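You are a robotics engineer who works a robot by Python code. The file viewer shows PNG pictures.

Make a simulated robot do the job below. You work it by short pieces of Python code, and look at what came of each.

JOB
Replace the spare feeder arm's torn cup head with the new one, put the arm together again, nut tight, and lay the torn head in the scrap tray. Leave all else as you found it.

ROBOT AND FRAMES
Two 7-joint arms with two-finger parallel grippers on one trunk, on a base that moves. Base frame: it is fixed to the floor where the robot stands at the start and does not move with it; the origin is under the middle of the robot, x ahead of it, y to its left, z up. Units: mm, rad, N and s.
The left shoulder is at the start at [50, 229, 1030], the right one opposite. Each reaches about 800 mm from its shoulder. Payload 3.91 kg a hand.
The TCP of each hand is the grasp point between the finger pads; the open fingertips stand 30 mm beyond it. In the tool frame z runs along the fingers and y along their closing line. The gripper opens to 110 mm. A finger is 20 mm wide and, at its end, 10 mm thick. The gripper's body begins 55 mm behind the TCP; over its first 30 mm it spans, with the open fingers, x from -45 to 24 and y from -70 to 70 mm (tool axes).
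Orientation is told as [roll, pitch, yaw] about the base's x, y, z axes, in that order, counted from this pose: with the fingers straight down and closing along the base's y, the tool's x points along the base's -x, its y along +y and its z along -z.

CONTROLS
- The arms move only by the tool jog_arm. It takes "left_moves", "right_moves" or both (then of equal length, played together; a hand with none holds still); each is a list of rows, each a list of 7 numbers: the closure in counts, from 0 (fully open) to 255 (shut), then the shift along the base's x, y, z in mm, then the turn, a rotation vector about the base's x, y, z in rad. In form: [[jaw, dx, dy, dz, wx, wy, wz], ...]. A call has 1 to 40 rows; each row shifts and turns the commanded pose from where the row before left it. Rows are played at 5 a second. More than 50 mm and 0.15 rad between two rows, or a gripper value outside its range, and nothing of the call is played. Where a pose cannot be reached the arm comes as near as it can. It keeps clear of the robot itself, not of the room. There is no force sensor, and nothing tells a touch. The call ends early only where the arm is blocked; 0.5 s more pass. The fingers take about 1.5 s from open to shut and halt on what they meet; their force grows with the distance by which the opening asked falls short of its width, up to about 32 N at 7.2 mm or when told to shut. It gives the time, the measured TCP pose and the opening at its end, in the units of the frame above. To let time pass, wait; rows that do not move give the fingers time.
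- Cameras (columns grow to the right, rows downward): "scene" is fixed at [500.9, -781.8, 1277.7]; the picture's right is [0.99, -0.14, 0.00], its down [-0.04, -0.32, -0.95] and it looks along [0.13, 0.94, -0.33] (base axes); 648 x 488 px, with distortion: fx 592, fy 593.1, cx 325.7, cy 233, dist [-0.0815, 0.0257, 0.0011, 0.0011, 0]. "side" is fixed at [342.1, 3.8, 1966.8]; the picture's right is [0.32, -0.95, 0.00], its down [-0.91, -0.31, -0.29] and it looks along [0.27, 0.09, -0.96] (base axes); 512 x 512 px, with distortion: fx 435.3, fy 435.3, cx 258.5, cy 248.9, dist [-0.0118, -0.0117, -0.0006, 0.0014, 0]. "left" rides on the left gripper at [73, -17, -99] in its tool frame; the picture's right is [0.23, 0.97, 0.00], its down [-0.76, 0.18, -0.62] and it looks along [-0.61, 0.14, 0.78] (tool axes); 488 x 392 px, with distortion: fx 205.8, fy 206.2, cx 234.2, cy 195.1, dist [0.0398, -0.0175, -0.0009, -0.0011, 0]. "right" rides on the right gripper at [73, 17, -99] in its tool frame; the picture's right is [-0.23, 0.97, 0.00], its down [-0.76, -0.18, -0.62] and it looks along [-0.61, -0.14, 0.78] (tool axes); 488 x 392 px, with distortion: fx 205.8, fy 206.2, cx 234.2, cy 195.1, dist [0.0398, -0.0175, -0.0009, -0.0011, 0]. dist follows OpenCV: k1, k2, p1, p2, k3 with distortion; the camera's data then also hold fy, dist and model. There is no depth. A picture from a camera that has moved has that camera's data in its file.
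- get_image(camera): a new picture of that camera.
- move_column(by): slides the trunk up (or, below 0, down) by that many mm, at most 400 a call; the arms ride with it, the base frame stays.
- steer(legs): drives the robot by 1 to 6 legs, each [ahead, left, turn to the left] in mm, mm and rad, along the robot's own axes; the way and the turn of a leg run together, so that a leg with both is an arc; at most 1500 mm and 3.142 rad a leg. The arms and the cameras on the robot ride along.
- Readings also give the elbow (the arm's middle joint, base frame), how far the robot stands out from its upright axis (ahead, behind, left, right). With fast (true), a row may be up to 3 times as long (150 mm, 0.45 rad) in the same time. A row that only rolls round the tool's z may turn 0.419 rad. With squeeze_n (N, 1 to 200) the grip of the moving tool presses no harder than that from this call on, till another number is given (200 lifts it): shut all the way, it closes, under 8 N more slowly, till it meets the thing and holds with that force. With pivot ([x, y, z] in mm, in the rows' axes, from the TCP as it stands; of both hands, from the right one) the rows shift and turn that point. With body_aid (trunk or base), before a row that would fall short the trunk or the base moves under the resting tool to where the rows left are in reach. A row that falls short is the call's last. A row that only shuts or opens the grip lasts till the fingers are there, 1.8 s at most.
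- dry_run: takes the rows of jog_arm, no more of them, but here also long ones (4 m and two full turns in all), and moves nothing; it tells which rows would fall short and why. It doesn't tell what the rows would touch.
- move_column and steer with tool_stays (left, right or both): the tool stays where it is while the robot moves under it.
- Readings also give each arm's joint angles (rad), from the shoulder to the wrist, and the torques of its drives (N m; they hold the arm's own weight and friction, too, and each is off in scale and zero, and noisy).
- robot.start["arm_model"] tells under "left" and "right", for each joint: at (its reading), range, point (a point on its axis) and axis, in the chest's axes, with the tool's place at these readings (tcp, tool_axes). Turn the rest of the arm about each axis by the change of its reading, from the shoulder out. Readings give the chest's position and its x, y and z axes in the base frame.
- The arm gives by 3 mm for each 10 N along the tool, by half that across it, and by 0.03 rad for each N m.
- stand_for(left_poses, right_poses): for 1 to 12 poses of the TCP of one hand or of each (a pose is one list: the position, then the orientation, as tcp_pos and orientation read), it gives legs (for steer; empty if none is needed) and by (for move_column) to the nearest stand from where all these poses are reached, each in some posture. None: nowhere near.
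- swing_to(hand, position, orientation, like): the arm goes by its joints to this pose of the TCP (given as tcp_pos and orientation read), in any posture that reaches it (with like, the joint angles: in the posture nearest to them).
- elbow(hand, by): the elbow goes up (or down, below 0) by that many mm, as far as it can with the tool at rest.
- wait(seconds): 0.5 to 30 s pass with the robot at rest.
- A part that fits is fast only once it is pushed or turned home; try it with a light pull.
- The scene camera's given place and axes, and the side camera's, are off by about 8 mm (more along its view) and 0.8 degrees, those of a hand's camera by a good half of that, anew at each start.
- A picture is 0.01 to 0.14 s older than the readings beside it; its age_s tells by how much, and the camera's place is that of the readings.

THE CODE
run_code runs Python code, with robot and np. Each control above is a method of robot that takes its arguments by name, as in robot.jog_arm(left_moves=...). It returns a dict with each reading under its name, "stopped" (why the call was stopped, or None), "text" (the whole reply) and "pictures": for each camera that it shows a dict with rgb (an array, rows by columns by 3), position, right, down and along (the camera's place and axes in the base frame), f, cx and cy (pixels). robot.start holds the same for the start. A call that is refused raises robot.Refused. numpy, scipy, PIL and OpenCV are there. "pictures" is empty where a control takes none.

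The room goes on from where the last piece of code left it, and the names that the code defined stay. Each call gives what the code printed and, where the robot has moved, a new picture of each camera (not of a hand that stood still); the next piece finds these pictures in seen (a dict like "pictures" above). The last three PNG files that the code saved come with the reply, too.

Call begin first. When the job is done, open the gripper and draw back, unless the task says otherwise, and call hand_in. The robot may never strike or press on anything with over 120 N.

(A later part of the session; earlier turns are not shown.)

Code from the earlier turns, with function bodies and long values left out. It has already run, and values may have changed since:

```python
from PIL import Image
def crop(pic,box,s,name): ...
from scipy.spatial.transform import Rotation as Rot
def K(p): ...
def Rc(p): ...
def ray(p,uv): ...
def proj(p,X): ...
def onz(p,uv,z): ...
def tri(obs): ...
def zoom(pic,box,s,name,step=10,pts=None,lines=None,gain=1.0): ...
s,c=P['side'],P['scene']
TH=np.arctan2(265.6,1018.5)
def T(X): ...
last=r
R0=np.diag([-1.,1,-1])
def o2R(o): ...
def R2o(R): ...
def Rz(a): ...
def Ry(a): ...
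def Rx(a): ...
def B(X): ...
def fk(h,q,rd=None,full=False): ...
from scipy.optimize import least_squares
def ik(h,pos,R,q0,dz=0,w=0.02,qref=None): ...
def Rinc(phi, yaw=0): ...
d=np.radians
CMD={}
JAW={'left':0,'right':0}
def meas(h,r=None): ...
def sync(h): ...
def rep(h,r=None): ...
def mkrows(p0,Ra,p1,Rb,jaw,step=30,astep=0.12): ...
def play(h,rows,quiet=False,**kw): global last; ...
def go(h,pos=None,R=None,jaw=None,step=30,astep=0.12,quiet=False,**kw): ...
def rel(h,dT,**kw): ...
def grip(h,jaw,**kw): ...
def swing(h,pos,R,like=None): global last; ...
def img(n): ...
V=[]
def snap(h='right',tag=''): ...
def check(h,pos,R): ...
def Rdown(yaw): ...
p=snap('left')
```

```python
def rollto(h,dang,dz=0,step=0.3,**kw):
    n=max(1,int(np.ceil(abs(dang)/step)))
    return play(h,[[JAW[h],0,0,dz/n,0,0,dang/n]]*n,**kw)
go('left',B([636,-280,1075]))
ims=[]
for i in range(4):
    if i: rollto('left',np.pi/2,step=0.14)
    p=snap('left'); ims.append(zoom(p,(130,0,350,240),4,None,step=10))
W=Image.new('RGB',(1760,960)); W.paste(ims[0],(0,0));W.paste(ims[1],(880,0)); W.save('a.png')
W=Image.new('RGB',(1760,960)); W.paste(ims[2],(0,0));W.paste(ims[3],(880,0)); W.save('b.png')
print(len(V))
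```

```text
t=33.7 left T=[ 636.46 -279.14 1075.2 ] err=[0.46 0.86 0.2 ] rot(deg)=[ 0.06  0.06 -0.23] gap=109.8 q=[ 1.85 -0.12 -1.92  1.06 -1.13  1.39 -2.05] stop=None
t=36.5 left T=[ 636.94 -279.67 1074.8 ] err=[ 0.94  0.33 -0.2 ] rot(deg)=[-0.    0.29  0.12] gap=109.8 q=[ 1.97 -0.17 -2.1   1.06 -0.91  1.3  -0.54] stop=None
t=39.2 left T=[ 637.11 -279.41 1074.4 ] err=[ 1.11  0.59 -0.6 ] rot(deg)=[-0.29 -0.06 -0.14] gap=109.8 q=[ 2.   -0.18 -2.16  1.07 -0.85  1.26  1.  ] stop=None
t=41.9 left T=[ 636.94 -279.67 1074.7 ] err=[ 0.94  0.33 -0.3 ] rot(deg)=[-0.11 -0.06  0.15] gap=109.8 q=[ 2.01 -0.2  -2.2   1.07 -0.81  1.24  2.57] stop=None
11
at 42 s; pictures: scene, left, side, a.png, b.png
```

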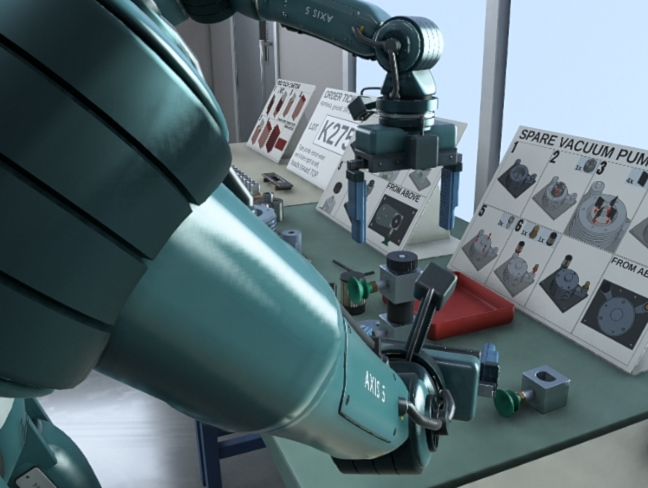

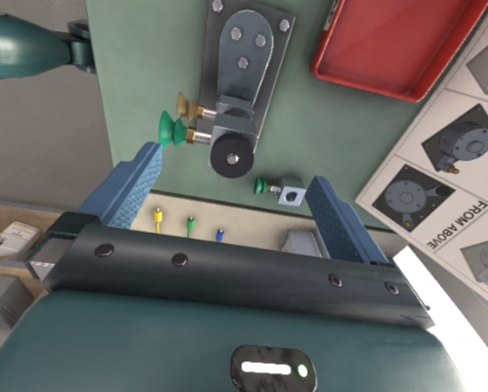

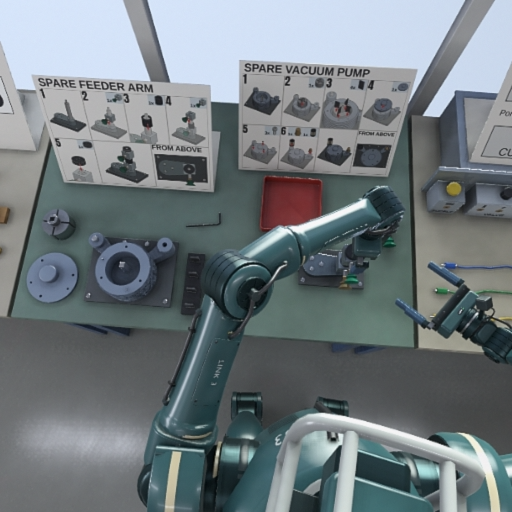

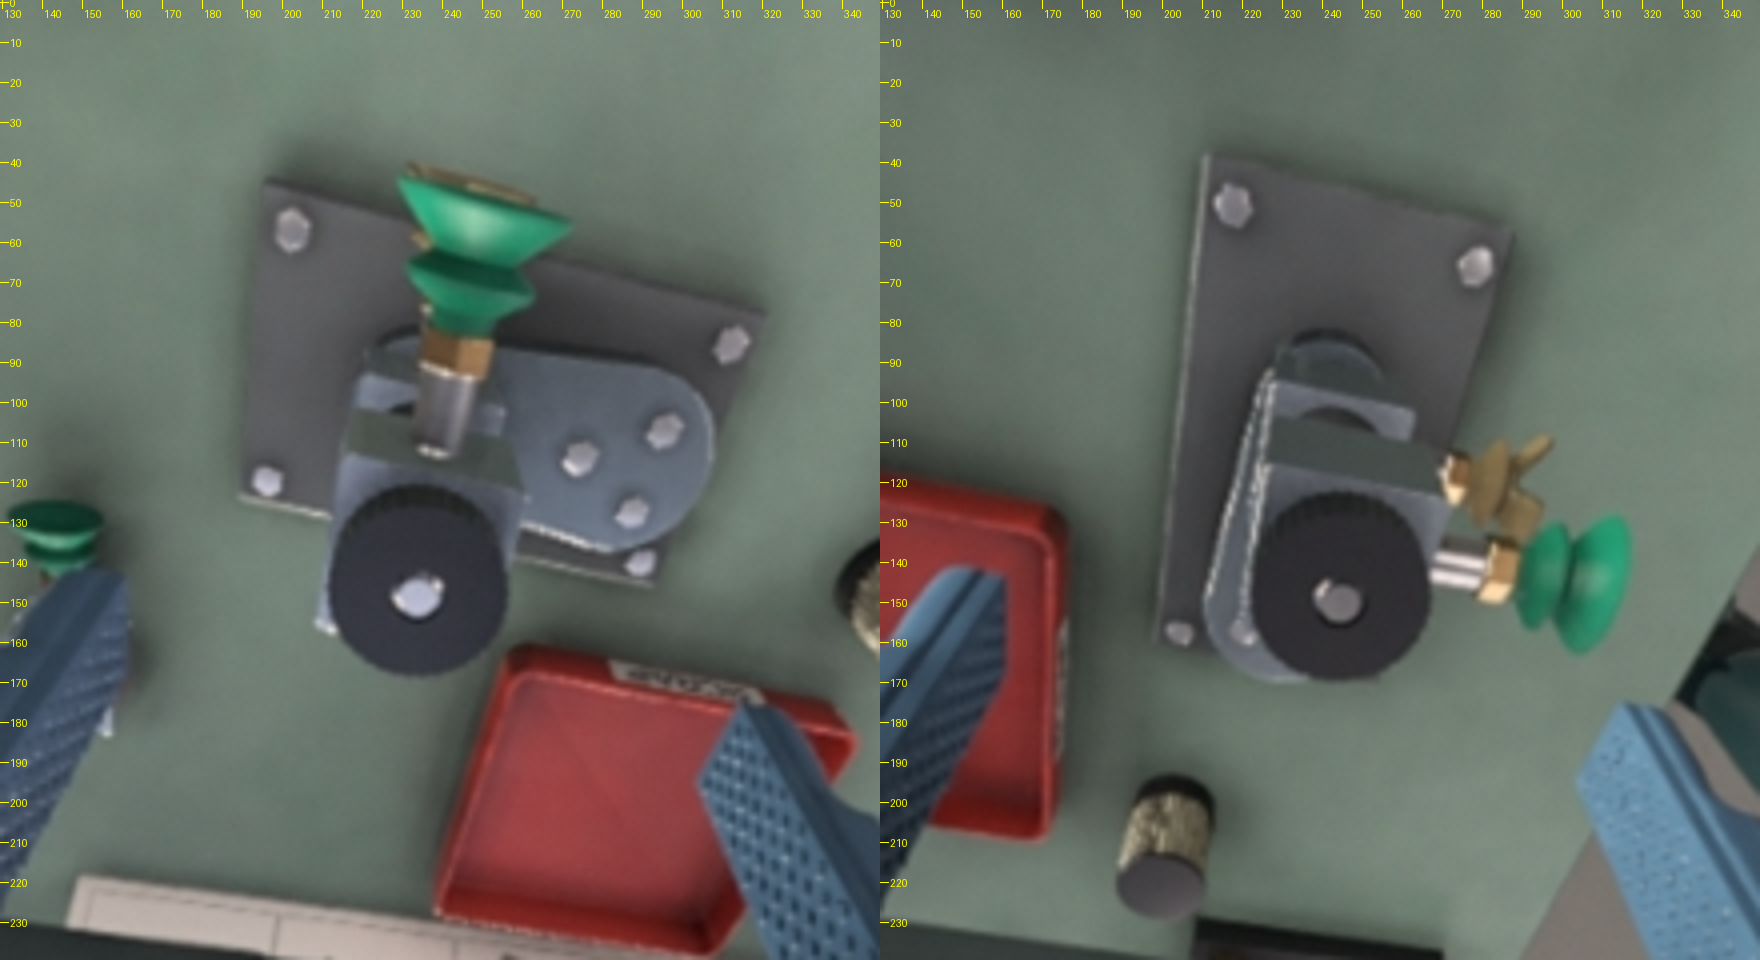

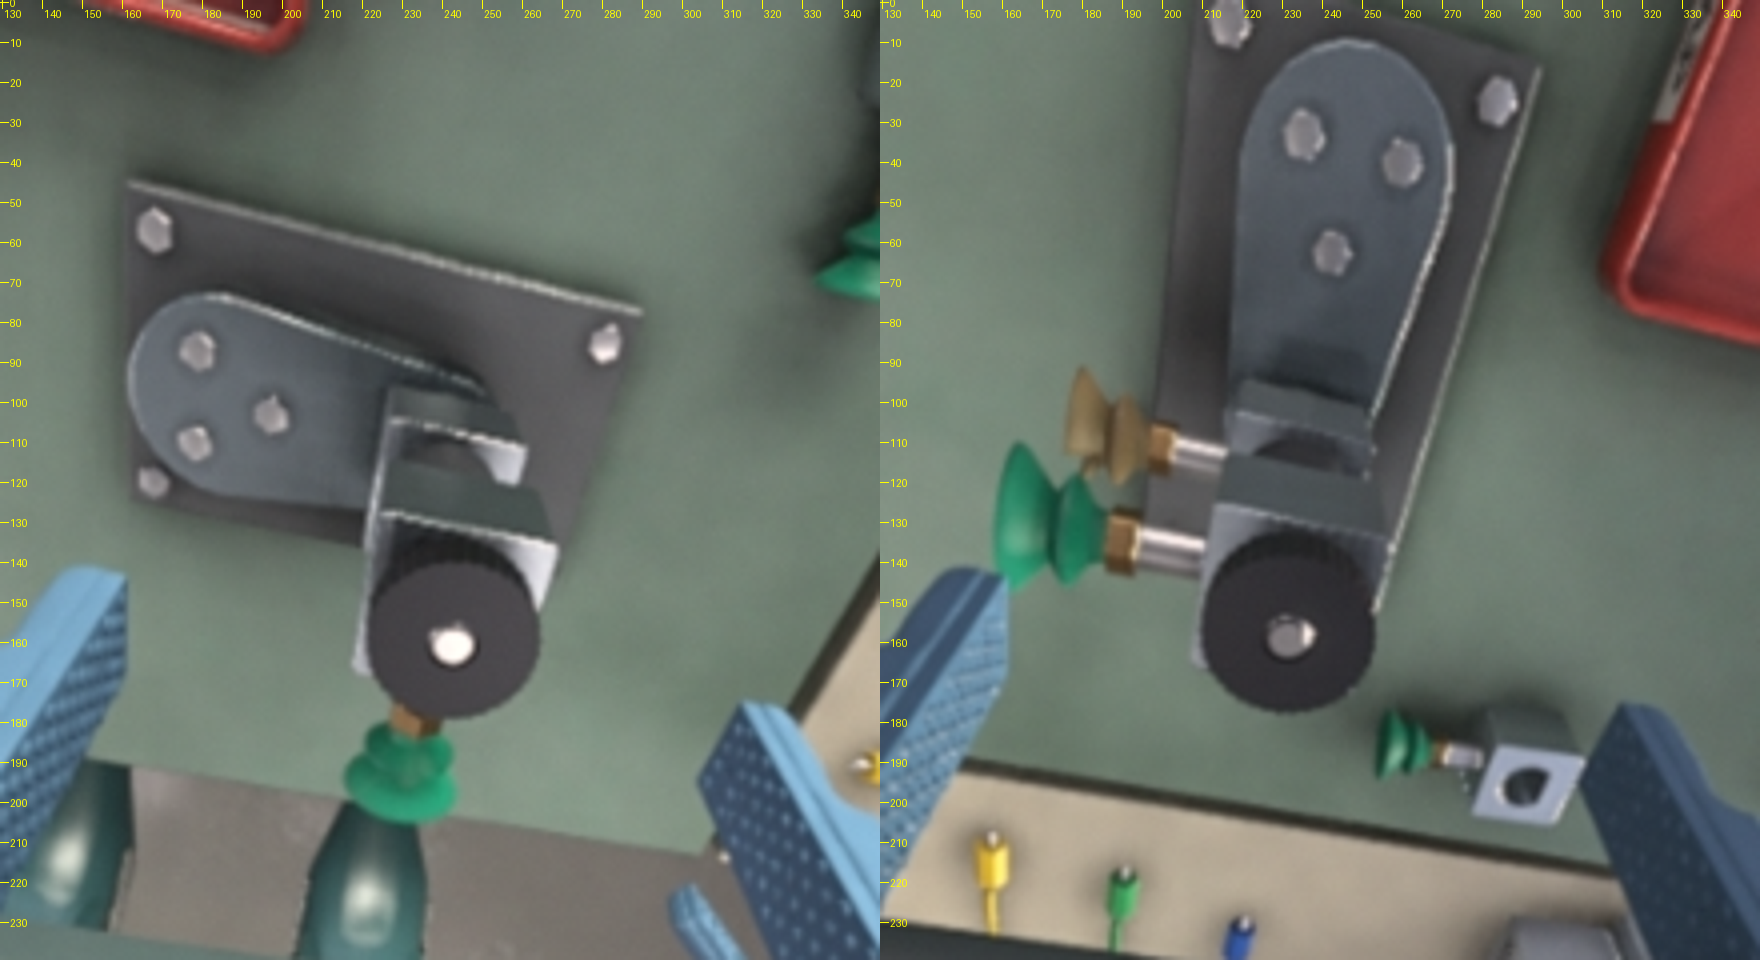

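```python
OBS=[]
def add(pic,box,s,xo=0,yo=0,**k):
    for n,(x,y) in k.items(): OBS.append((pic,n,np.array([box[0]+(x-xo)/s-.5,box[1]+(y-yo)/s-.5])))
add(V[1],(120,40),5,tip=(555,617),BL=(358,708),BR=(759,627),FR=(803,847),FL=(383,920),A3=(393,750),A1=(466,776),A2=(402,830),nBL=(849,262),nBR=(970,227),nFR=(1002,330),nFL=(878,367))
add(V[4],(140,60),6,tip=(560,551),BL=(289,732),BR=(838,620),A3=(332,786),A1=(433,822),A2=(343,897),nBL=(962,125),nBR=(1127,74),nFR=(1173,210),nFL=(1003,262),uFL=(468,752),uFR=(742,697),uBR=(697,443))
add(V[3],(140,40),5,tip=(331,115),FL=(214,626),FR=(541,822),BR=(706,635),A2=(275,546),A3=(335,496),uFL=(227,240),uFR=(362,269),uBR=(494,160),nBL=(1095,393),nBR=(1254,425),nFR=(1197,520),nFL=(1030,483),lBR=(552,452),ubFR=(408,437),ubBR=(521,333))
add(V[2],(140,40),5,tip=(399,480),BR=(678,770),uFL=(314,547),uBR=(516,497),lBR=(558,657))
add(V[6],(130,20),5,tip=(522,551),FR=(383,177),FL=(870,304),BR=(352,460),BL=(773,554),A1=(702,430),A2=(795,399),A3=(761,493),uFR=(443,402),uFL=(637,445),uBR=(417,595))
add(V[7],(130,0),4,tip=(417,597),FR=(292,229),FL=(731,344),BR=(267,481),BL=(640,563),A1=(580,458),A2=(664,430),A3=(631,511),lFR=(361,375),lFL=(507,405))
add(V[8],(130,0),4,xo=880,tip=(1340,602),BR=(1233,205),FR=(1475,266),BL=(1179,633),lFR=(1415,410))
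add(V[9],(130,0),4,tip=(452,646),BL=(155,230),BR=(604,343),FL=(153,481),A3=(197,351),A2=(194,443),A1=(271,414),lBR=(527,447),uBR=(559,546),uBL=(382,511))
add(V[10],(130,0),4,xo=880,tip=(1288,638),BL=(1497,101),A2=(1303,134),A3=(1402,162),A1=(1332,252),nFL=(1491,745),nBL=(1584,757),nBR=(1557,824),nFR=(1472,815),uFL=(1214,503),uBL=(1390,537))
c['h']='scene'; s['h']='side'
add(c,(320,240),6,tip=(492,96),FL=(120,598),FR=(420,927),BR=(748,834),A2=(254,520),uFL=(358,152),uFR=(455,219),uBR=(623,184),ubFR=(455,385),ubBR=(617,345),lFL=(355,452),lFR=(448,524),lBR=(610,490))
add(c,(470,340),8,nFL=(420,263),nBL=(608,197),nBR=(806,323),nFR=(608,391))
add(s,(240,165),7,tip=(797,600),BL=(449,599),FL=(439,802),FR=(841,831),A3=(504,649),A2=(501,723),A1=(568,691),nBL=(993,336),nBR=(1098,337),nFR=(1105,438),nFL=(997,439))
FING={'right':[((10,-55,30),(155.5,165.5)),((-10,-55,30),(166.3,185.5)),((10,55,30),(308,132.3)),((-10,55,30),(308.3,158.5))],
      'left':[((10,-55,30),(161,143)),((-10,-55,30),(161.3,165)),((10,55,30),(315,175.3)),((-10,55,30),(303.3,195))]}
MNT0={}
for h in('left','right'):
    ps=[];Rs=[]
    for p in V:
        if p['h']==h:
            t,R=p['meas']; ps.append(R.T@(np.array(p['position'])-t)); Rs.append(Rc(p)@R)
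    print(h,np.mean(ps,0),np.std(ps,0)); MNT0[h]=(np.mean(ps,0),Rot.from_matrix(Rs).mean().as_matrix())
CAL={k:np.zeros(6) for k in('left','right','scene','side')}
def mount(h,cal=None):
    x=(cal or CAL)[h]; return MNT0[h][0]+x[:3],Rot.from_rotvec(x[3:]/100).as_matrix()@MNT0[h][1]
def cam(p,cal=None,dp=None,pose=None):
    h=p['h'];q={k:p[k] for k in('f','fy','cx','cy','dist','rgb')}
    if h in MNT0:
        t,R=pose or p['meas']
        if dp is not None: t=t+dp[:3];R=Rot.from_rotvec(dp[3:]/100).as_matrix()@R
        m,Rm=mount(h,cal); q['position']=t+R@m; M=Rm@R.T
    else:
        x=(cal or CAL)[h]; q['position']=np.array(p['position'])+x[:3]; M=Rot.from_rotvec(x[3:]/100).as_matrix()@Rc(p)
    q['right'],q['down'],q['along']=M; return q
def toolcam(p,cal=None): return cam(p,cal,pose=(np.zeros(3),np.eye(3)))
def bundle():
    names=sorted({o[1] for o in OBS}); pics=[]
    for o in OBS:
        if not any(o[0] is q for q in pics): pics.append(o[0])
    X0=np.array([tri([(cam(o[0]),o[2]) for o in OBS if o[1]==n])[0] for n in names])
    ks=list(CAL)
    def unpack(x): return {k:x[6*i:6*i+6] for i,k in enumerate(ks)},x[24:24+6*len(pics)].reshape(-1,6),x[24+6*len(pics):].reshape(-1,3)
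    def f(x,show=False):
        cal,dp,X=unpack(x); r=[]
        for i,p in enumerate(pics):
            oo=[o for o in OBS if o[0] is p]
            e=proj(cam(p,cal,dp[i]),X[[names.index(o[1]) for o in oo]])-np.array([o[2] for o in oo]); r.append(e.ravel()/0.4)
            if show: print(p['h'],'rms',np.sqrt((e**2).mean()).round(2),'dp',T(dp[i][:3]),dp[i][3:], 'meas-cmd',T(p['meas'][0]-p['cmd'][0]) if 'cmd' in p else '')
            r.append(dp[i]/np.array([.7,.7,.7,.15,.15,.15]))
        for h in FING:
            p=[q for q in pics if q['h']==h][0]
            e=proj(toolcam(p,cal),[a for a,b in FING[h]])-np.array([b for a,b in FING[h]]); r.append(e.ravel()/1.0)
            if show: print('fing',h,e.ravel())
        for k in ks: r.append(cal[k]/(np.array([3,3,3,.6,.6,.6]) if k in MNT0 else np.array([8,8,8,1,1,1])))
        return np.concatenate(r)
    x0=np.r_[np.concatenate([CAL[k] for k in ks]),np.zeros(6*len(pics)),X0.ravel()]
    sol=least_squares(f,x0,loss='soft_l1'); f(sol.x,True)
    cal,dp,X=unpack(sol.x); CAL.update(cal); print(CAL)
    return {n:X[i] for i,n in enumerate(names)}
PT=bundle()
for n in PT: print(n,T(PT[n]))
```

```text
left [ 73.56 -17.46 -98.78] [1.6  0.72 1.39]
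right [ 73.2   17.79 -99.66] [0.88 0.95 0.99]
right rms 0.18 dp [-0.85 -1.07  0.65] [-0.13  0.02 -0.02] meas-cmd [ 0.84 -1.21  0.6 ]
right rms 0.33 dp [ 0.65  0.88 -0.06] [-0.05 -0.04  0.11] meas-cmd [ 1.05 -0.89  1.8 ]
right rms 0.33 dp [-0.14  0.47 -0.14] [0.11 0.3  0.02] meas-cmd [ 0.68  0.91 -0.4 ]
right rms 0.21 dp [ 0.06 -0.6  -0.49] [-0.03  0.01 -0.03] meas-cmd [-1.52  0.88  0.9 ]
left rms 0.14 dp [-0.76 -0.92 -0.59] [-0.03  0.01  0.03] meas-cmd [0.92 1.05 0.4 ]
left rms 0.21 dp [ 0.46 -0.48  0.13] [-0.03 -0.03  0.14] meas-cmd [0.46 0.86 0.2 ]
left rms 0.34 dp [-0.01  0.46  0.13] [-0.   -0.01 -0.11] meas-cmd [ 0.94  0.33 -0.2 ]
left rms 0.15 dp [0.06 0.07 0.09] [ 0.01 -0.   -0.05] meas-cmd [ 1.11  0.59 -0.6 ]
left rms 0.4 dp [0.36 0.77 0.32] [ 0.04 -0.1  -0.07] meas-cmd [ 0.94  0.33 -0.3 ]
scene rms 0.26 dp [-0. -0. -0.] [ 0. -0.  0.] meas-cmd 
side rms 0.15 dp [-0.  0. -0.] [0. 0. 0.] meas-cmd 
fing right [-0.46 -0.68  0.48  0.64  0.12 -0.27 -0.15 -0.16]
fing left [ 0.63  0.17  0.32  3.72 -0.21 -1.36 -0.02 -0.15]
{'left': array([ 3.68, -3.07, -0.4 , -0.54,  0.72, -0.72]), 'right': array([ 0.69,  1.65, -2.88,  0.99, -0.2 ,  0.04]), 'scene': array([ 0.86, 13.66, -3.7 , -0.86, -0.03, -1.32]), 'side': array([ 2.8 , -5.27, -4.78, -0.21, -0.26,  0.54])}
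A1 [ 632.88 -228.61  888.66]
A2 [ 618.72 -204.7   888.58]
A3 [ 646.44 -204.63  888.1 ]
BL [ 671.16 -185.98  865.59]
BR [ 671.84 -332.78  864.53]
FL [ 593.43 -185.65  864.17]
FR [ 593.89 -333.27  863.58]
lBR [ 652.78 -303.77  934.82]
lFL [ 612.63 -264.07  933.92]
lFR [ 613.38 -304.39  935.78]
nBL [ 785.85 -384.68  884.53]
nBR [ 788.47 -424.38  884.03]
nFL [ 746.04 -386.57  884.04]
nFR [ 748.59 -426.29  884.52]
tip [ 632.62 -284.35 1018.58]
uBL [ 650.99 -265.12 1000.7 ]
uBR [ 652.46 -303.56 1003.44]
uFL [ 612.67 -265.19 1002.86]
uFR [ 613.28 -304.51 1003.25]
ubBR [ 654.67 -299.53  965.22]
ubFR [ 616.84 -298.41  963.43]
at 42 s; pictures: none, as the robot has not moved
```

```python
FING['left'].pop(1); PT=bundle(); print(T(PT['tip']),T(PT['uFR']),T(PT['nFR']))
SH=np.array([632.6,-284.4])
# take out the bookkeeping offset of the left command
CMD['left']=(CMD['left'][0]+B([0.9,0.5,0]),CMD['left'][1])
go('left',B([*SH,1042]),jaw=100,step=15)
sc=img('scene'); sc['h']='scene'
t,R=meas('left'); g=last['left_finger_gap']
pts=proj(cam(sc),[t+R@np.array([x,y,30]) for x in(-10,10) for y in(-g/2,g/2)])
zoom(sc,(350,200,460,310),9,'a.png',pts=pts,gain=1.3)
p=snap('left'); zoom(p,(150,110,330,250),6,'b.png',pts=proj(cam(p),[t+R@np.array([x,y,30]) for x in(-10,10) for y in(-g/2,g/2)]+[PT['tip']]))
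```

```text
right rms 0.18 dp [-0.85 -1.07  0.65] [-0.12  0.01 -0.02] meas-cmd [ 0.84 -1.21  0.6 ]
right rms 0.33 dp [ 0.64  0.87 -0.08] [-0.05 -0.05  0.1 ] meas-cmd [ 1.05 -0.89  1.8 ]
right rms 0.33 dp [-0.2   0.43 -0.21] [0.1  0.28 0.02] meas-cmd [ 0.68  0.91 -0.4 ]
right rms 0.21 dp [ 0.02 -0.63 -0.53] [-0.03  0.02 -0.02] meas-cmd [-1.52  0.88  0.9 ]
left rms 0.14 dp [-0.65 -0.85 -0.55] [-0.03  0.01  0.03] meas-cmd [0.92 1.05 0.4 ]
left rms 0.21 dp [ 0.56 -0.43  0.16] [-0.03 -0.03  0.15] meas-cmd [0.46 0.86 0.2 ]
left rms 0.34 dp [-0.04  0.55  0.15] [-0.   -0.01 -0.11] meas-cmd [ 0.94  0.33 -0.2 ]
left rms 0.15 dp [-0.    0.04  0.11] [ 0.01  0.   -0.05] meas-cmd [ 1.11  0.59 -0.6 ]
left rms 0.4 dp [0.43 0.69 0.33] [ 0.04 -0.1  -0.06] meas-cmd [ 0.94  0.33 -0.3 ]
scene rms 0.26 dp [ 0. -0.  0.] [ 0.  0. -0.] meas-cmd 
side rms 0.15 dp [ 0. -0.  0.] [ 0.  0. -0.] meas-cmd 
fing right [-0.48 -0.7   0.47  0.62  0.13 -0.36 -0.14 -0.24]
fing left [ 0.71  0.53 -0.17 -1.17  0.03  0.02]
{'left': array([ 3.88, -3.1 , -0.33, -0.53,  0.77, -0.79]), 'right': array([ 0.65,  1.6 , -2.87,  1.  , -0.22, -0.  ]), 'scene': array([ 0.58, 13.52, -3.69, -0.85, -0.06, -1.33]), 'side': array([ 2.69, -5.07, -4.39, -0.21, -0.27,  0.48])}
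[ 632.63 -284.34 1018.41] [ 613.27 -304.51 1003.07] [ 748.56 -426.42  884.34]
t=43.0 left T=[ 631.44 -284.13 1041.2 ] err=[-1.16  0.27 -0.8 ] rot(deg)=[-0.11 -0.06  0.15] gap=66.5 q=[ 1.93 -0.2  -2.17  1.08 -0.9   1.21  2.62] stop=None
at 43 s; pictures: scene, left, side, a.png, b.png
```

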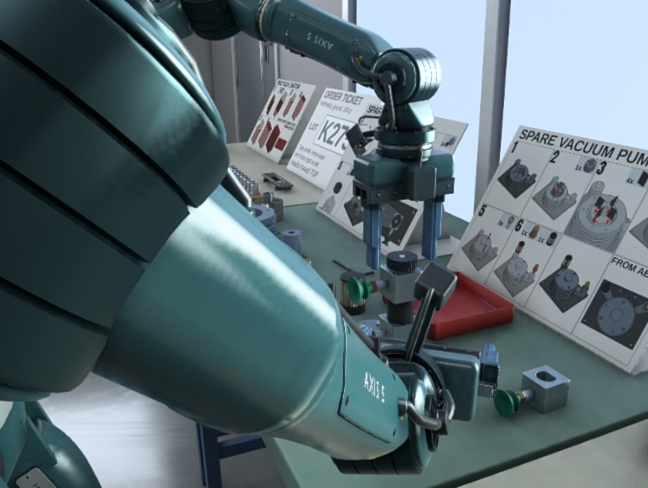

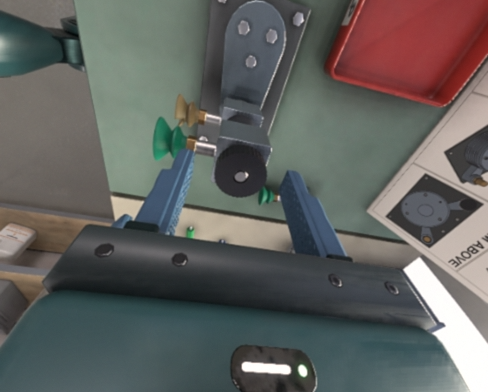

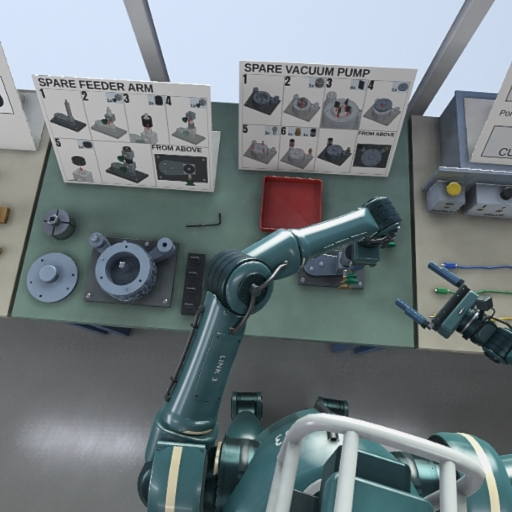

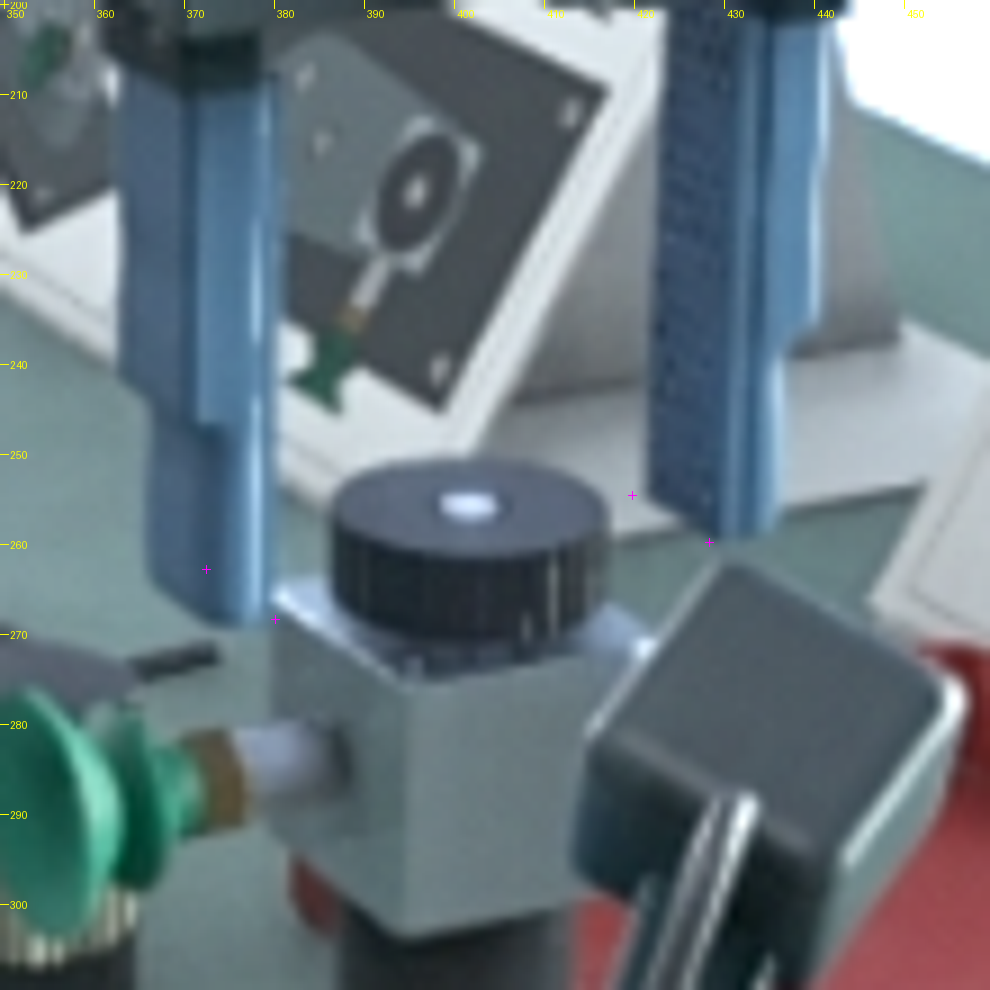

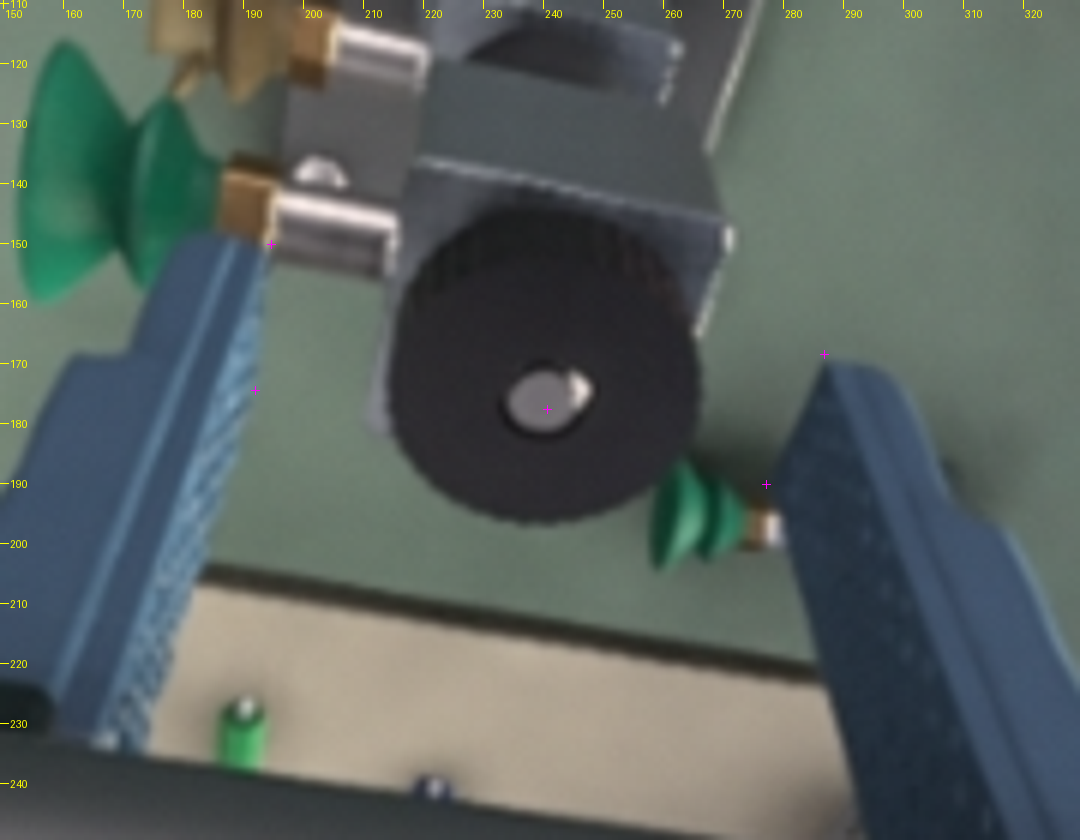

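```python
rollto('left',-5.3,step=0.3)
go('left',B([*SH,1035.5]),step=10)
grip('left',255)
def nutview(name,extra=None):
    sc=img('scene'); sc['h']='scene'; p=snap('left'); rr=img('right')
    W=Image.new('RGB',(1800,600))
    W.paste(zoom(sc,(370,230,430,290),10,None,gain=1.4),(0,0))
    W.paste(zoom(p,(190,125,290,225),6,None,gain=1.6),(600,0))
    W.paste(zoom(rr,(135,20,210,95),8,None,gain=1.4),(1200,0))
    W.save(name); return sc,p,rr
n0=nutview('a.png'); print(last['left_joint torques'])
rollto('left',np.pi/2,dz=0.4,step=0.15); print(last['left_joint torques'])
n1=nutview('b.png')
```

```text
t=47.0 left T=[ 631.07 -284.34 1041.3 ] err=[-1.53  0.06 -0.7 ] rot(deg)=[-0.24 -0.05 -0.26] gap=66.5 q=[ 1.67 -0.09 -1.72  1.09 -1.41  1.47 -2.57] stop=None
t=47.6 left T=[ 631.43 -284.54 1036.3 ] err=[-1.17 -0.14  0.8 ] rot(deg)=[-0.21 -0.    0.09] gap=66.5 q=[ 1.66 -0.09 -1.73  1.08 -1.41  1.46 -2.57] stop=None
t=48.6 left T=[ 631.29 -284.71 1036.2 ] err=[-1.31 -0.31  0.7 ] rot(deg)=[-0.11 -0.06  0.14] gap=36.7 q=[ 1.66 -0.09 -1.73  1.08 -1.41  1.46 -2.56] stop=None
[15.37, 0.94, 6.15, -0.37, 0.14, -0.21, 0.08]
t=51.2 left T=[ 630.82 -284.9  1035.9 ] err=[-1.78 -0.5   0.  ] rot(deg)=[ 0.13 -0.02  0.1 ] gap=36.3 q=[ 1.72 -0.11 -1.82  1.07 -1.31  1.41 -1.01] stop=None
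[15.64, 1.82, 4.83, -1.45, -0.13, 0.15, 0.15]
at 51 s; pictures: scene, left, side, a.png, b.png
```

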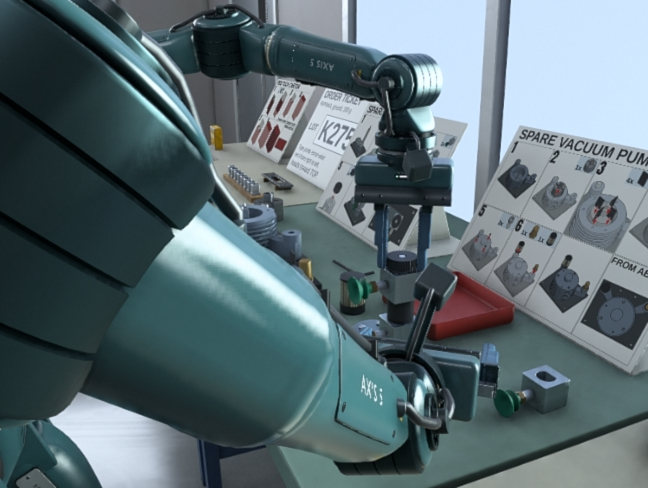

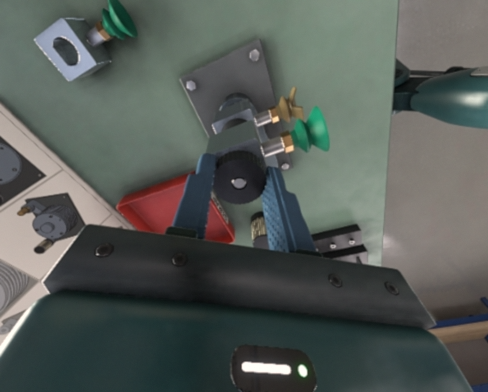

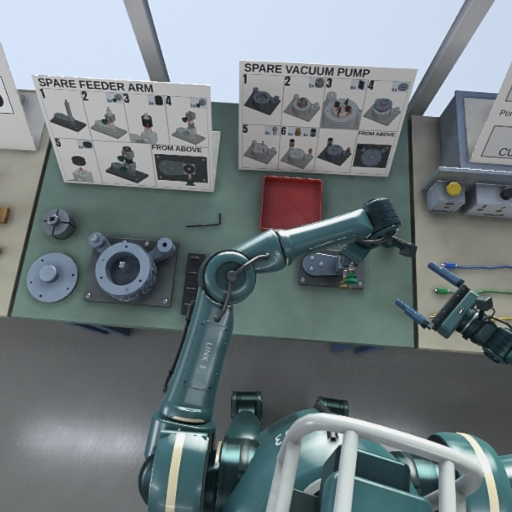

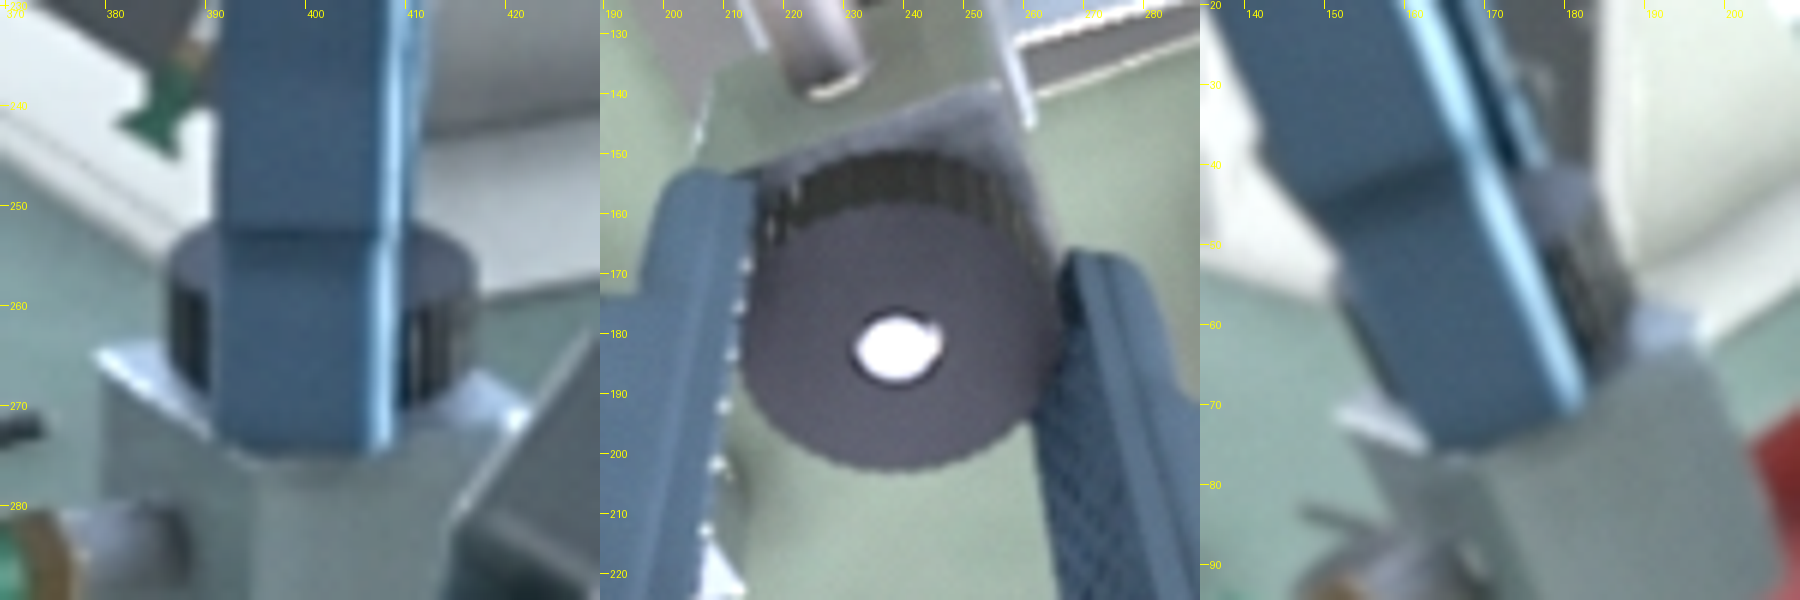

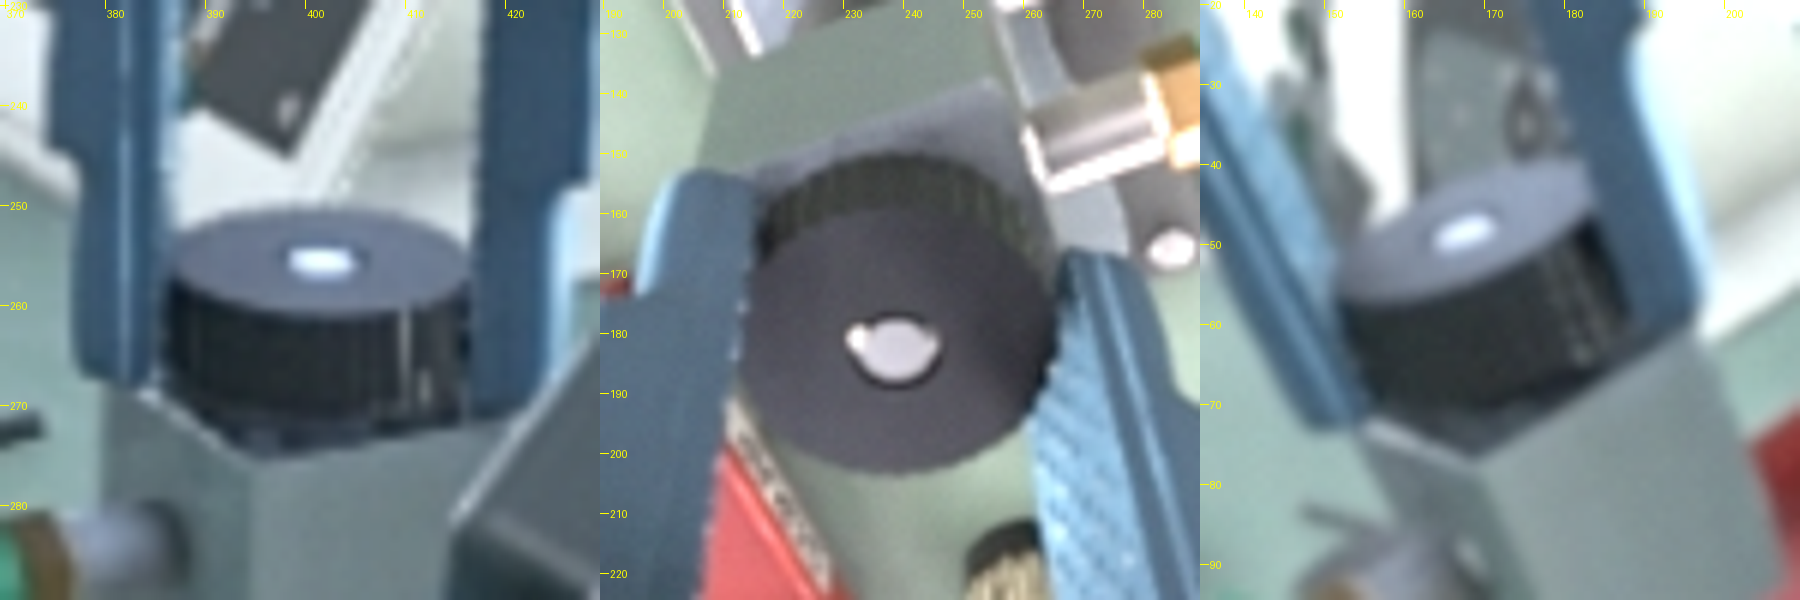

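```python
rollto('left',3.7,dz=0.9,step=0.2); print(last['left_joint torques'])
TURN=np.pi/2+3.7
n2=nutview('a.png')
grip('left',140)
rollto('left',-np.pi,step=0.4)
rollto('left',-0.56,step=0.4)
n3=nutview('b.png')
def prof(p,u0,u1,v0,v1): return p['rgb'][v0:v1,u0:u1].astype(float).mean((1,2))
for p in (c,n1[0],n3[0]): print(prof(p,399,404,246,275).round(0))
```

```text
t=55.5 left T=[ 633.78 -282.67 1036.6 ] err=[ 1.18  1.73 -0.2 ] rot(deg)=[-0.17 -0.11  0.45] gap=36.3 q=[ 1.9  -0.19 -2.14  1.08 -0.95  1.22  2.61] stop=None
[14.51, 0.78, 4.85, -2.38, 0.27, -0.39, 0.19]
t=56.0 left T=[ 632.22 -283.92 1036.  ] err=[-0.38  0.48 -0.8 ] rot(deg)=[-0.17  0.    0.11] gap=50.0 q=[ 1.9  -0.19 -2.14  1.08 -0.95  1.22  2.6 ] stop=None
t=58.0 left T=[ 632.48 -283.68 1036.3 ] err=[-0.12  0.72 -0.5 ] rot(deg)=[-0.05  0.29 -0.15] gap=50.0 q=[ 1.72 -0.11 -1.84  1.07 -1.29  1.4  -0.46] stop=None
t=58.9 left T=[ 631.27 -283.98 1037.4 ] err=[-1.33  0.42  0.6 ] rot(deg)=[ 0.05  0.17 -0.33] gap=50.0 q=[ 1.7  -0.1  -1.81  1.08 -1.33  1.42 -1.01] stop=None
[160. 160. 157. 156. 131.  87.  74.  75.  89. 158. 160. 110.  80.  77.  75.  58.  28.  23.  24.  24.  25.  25.  24.  23.  21.  29.  36.  35.  44.]
[161. 161. 159. 157. 123.  85.  82.  79.  85. 170. 173. 118.  84.  83.  81.  52.  26.  24.  25.  25.  25.  24.  24.  24.  22.  25.  32.  32.  38.]
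[161. 161. 156. 130.  78.  56.  57.  46.  46. 106.  95.  62.  56.  57.  48.  26.  23.  23.  23.  24.  24.  23.  24.  22.  21.  29.  32.  27.  36.]
at 59 s; pictures: scene, left, side, a.png, b.png
```

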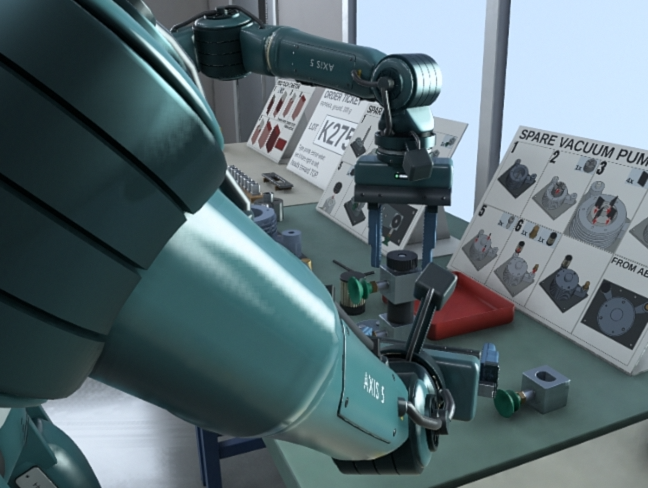

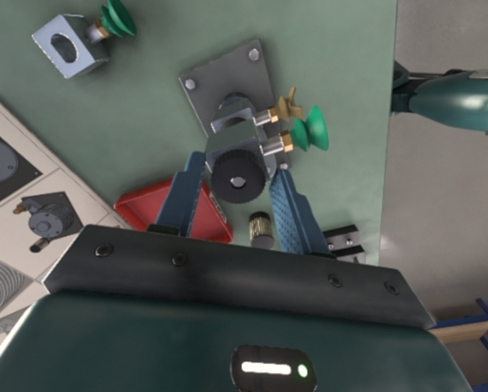

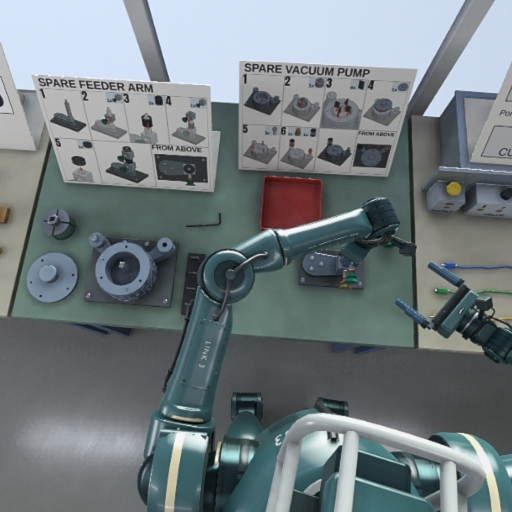

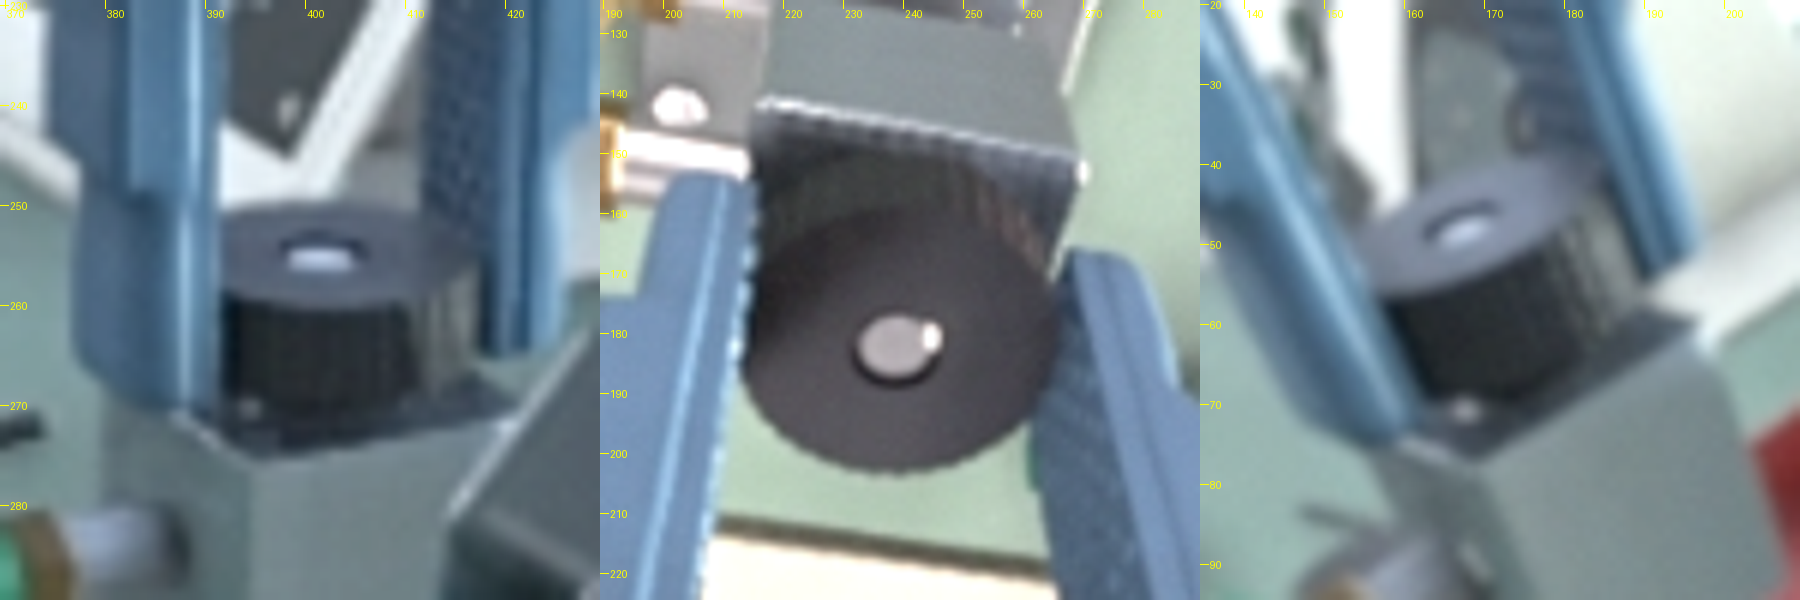

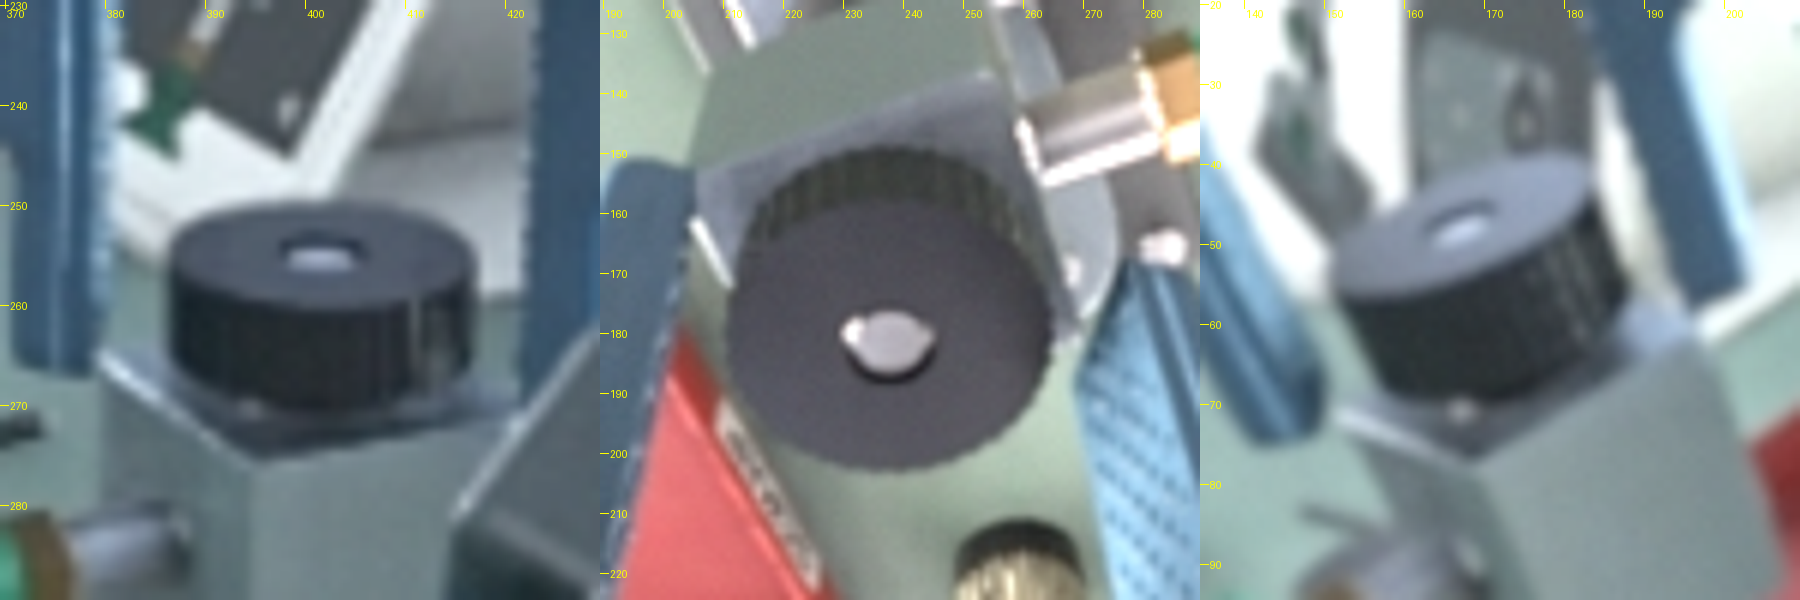

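```python
def nutedge(p=None):
    p=p or img('scene'); a=prof(p,399,405,235,275)
    # front top edge: last fall to the dark side wall
    i=[k for k in range(3,len(a)-4) if a[k]>38 and a[k+1:k+5].max()<=38][0]
    hi=a[i-2];lo=a[i+3]; return 235+i-2+((a[i-2:i+4]-lo)/(hi-lo)).clip(0,1).sum()-.5
print(nutedge(c),nutedge(n3[0]))
PITCH=1.5
rollto('left',-1.65,step=0.4,quiet=True)
def stroke_out(ang=5.35):
    global TURN
    grip('left',255,quiet=True)
    rollto('left',ang,dz=PITCH*ang/2/np.pi,step=0.3); TURN+=ang
    e0=nutedge(); z0=last['left_tcp_pos'][2]
    rel('left',[0,0,2.5],quiet=True); e1=nutedge(); z1=last['left_tcp_pos'][2]; tq=last['left_joint torques']
    rel('left',[0,0,-2.5],quiet=True)
    print('turns',round(TURN/2/np.pi,2),'edge',round(e0,2),round(e1,2),'z',z0,z1,tq)
    return e0-e1>0.9
for k in range(2):
    free=stroke_out()
    if free or k==1: break
    grip('left',140,quiet=True); rollto('left',-5.35,step=0.4,quiet=True)
n=nutview('a.png')
```

```text
261.17940552016984 260.35313531353137
t=65.1 left T=[ 632.64 -282.69 1036.9 ] err=[ 0.04  1.71 -1.18] rot(deg)=[-0.06 -0.06 -0.09] gap=36.6 q=[ 1.91 -0.18 -2.14  1.08 -0.95  1.22  2.6 ] stop=None
turns 1.69 edge 259.23 259.23 z 1036.9 1036.9 [16.98, 0.65, 7.23, -3.92, 0.57, -0.51, 0.1]
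t=75.0 left T=[ 633.49 -284.97 1037.9 ] err=[ 0.89 -0.57 -1.45] rot(deg)=[-0.17  0.06  0.14] gap=37.0 q=[ 1.9  -0.18 -2.13  1.08 -0.96  1.23  2.6 ] stop=None
turns 2.54 edge 258.11 258.11 z 1037.9 1037.9 [19.23, 3.98, 5.91, -4.22, -0.17, -0.04, 0.15]
at 76 s; pictures: scene, left, side, a.png
```

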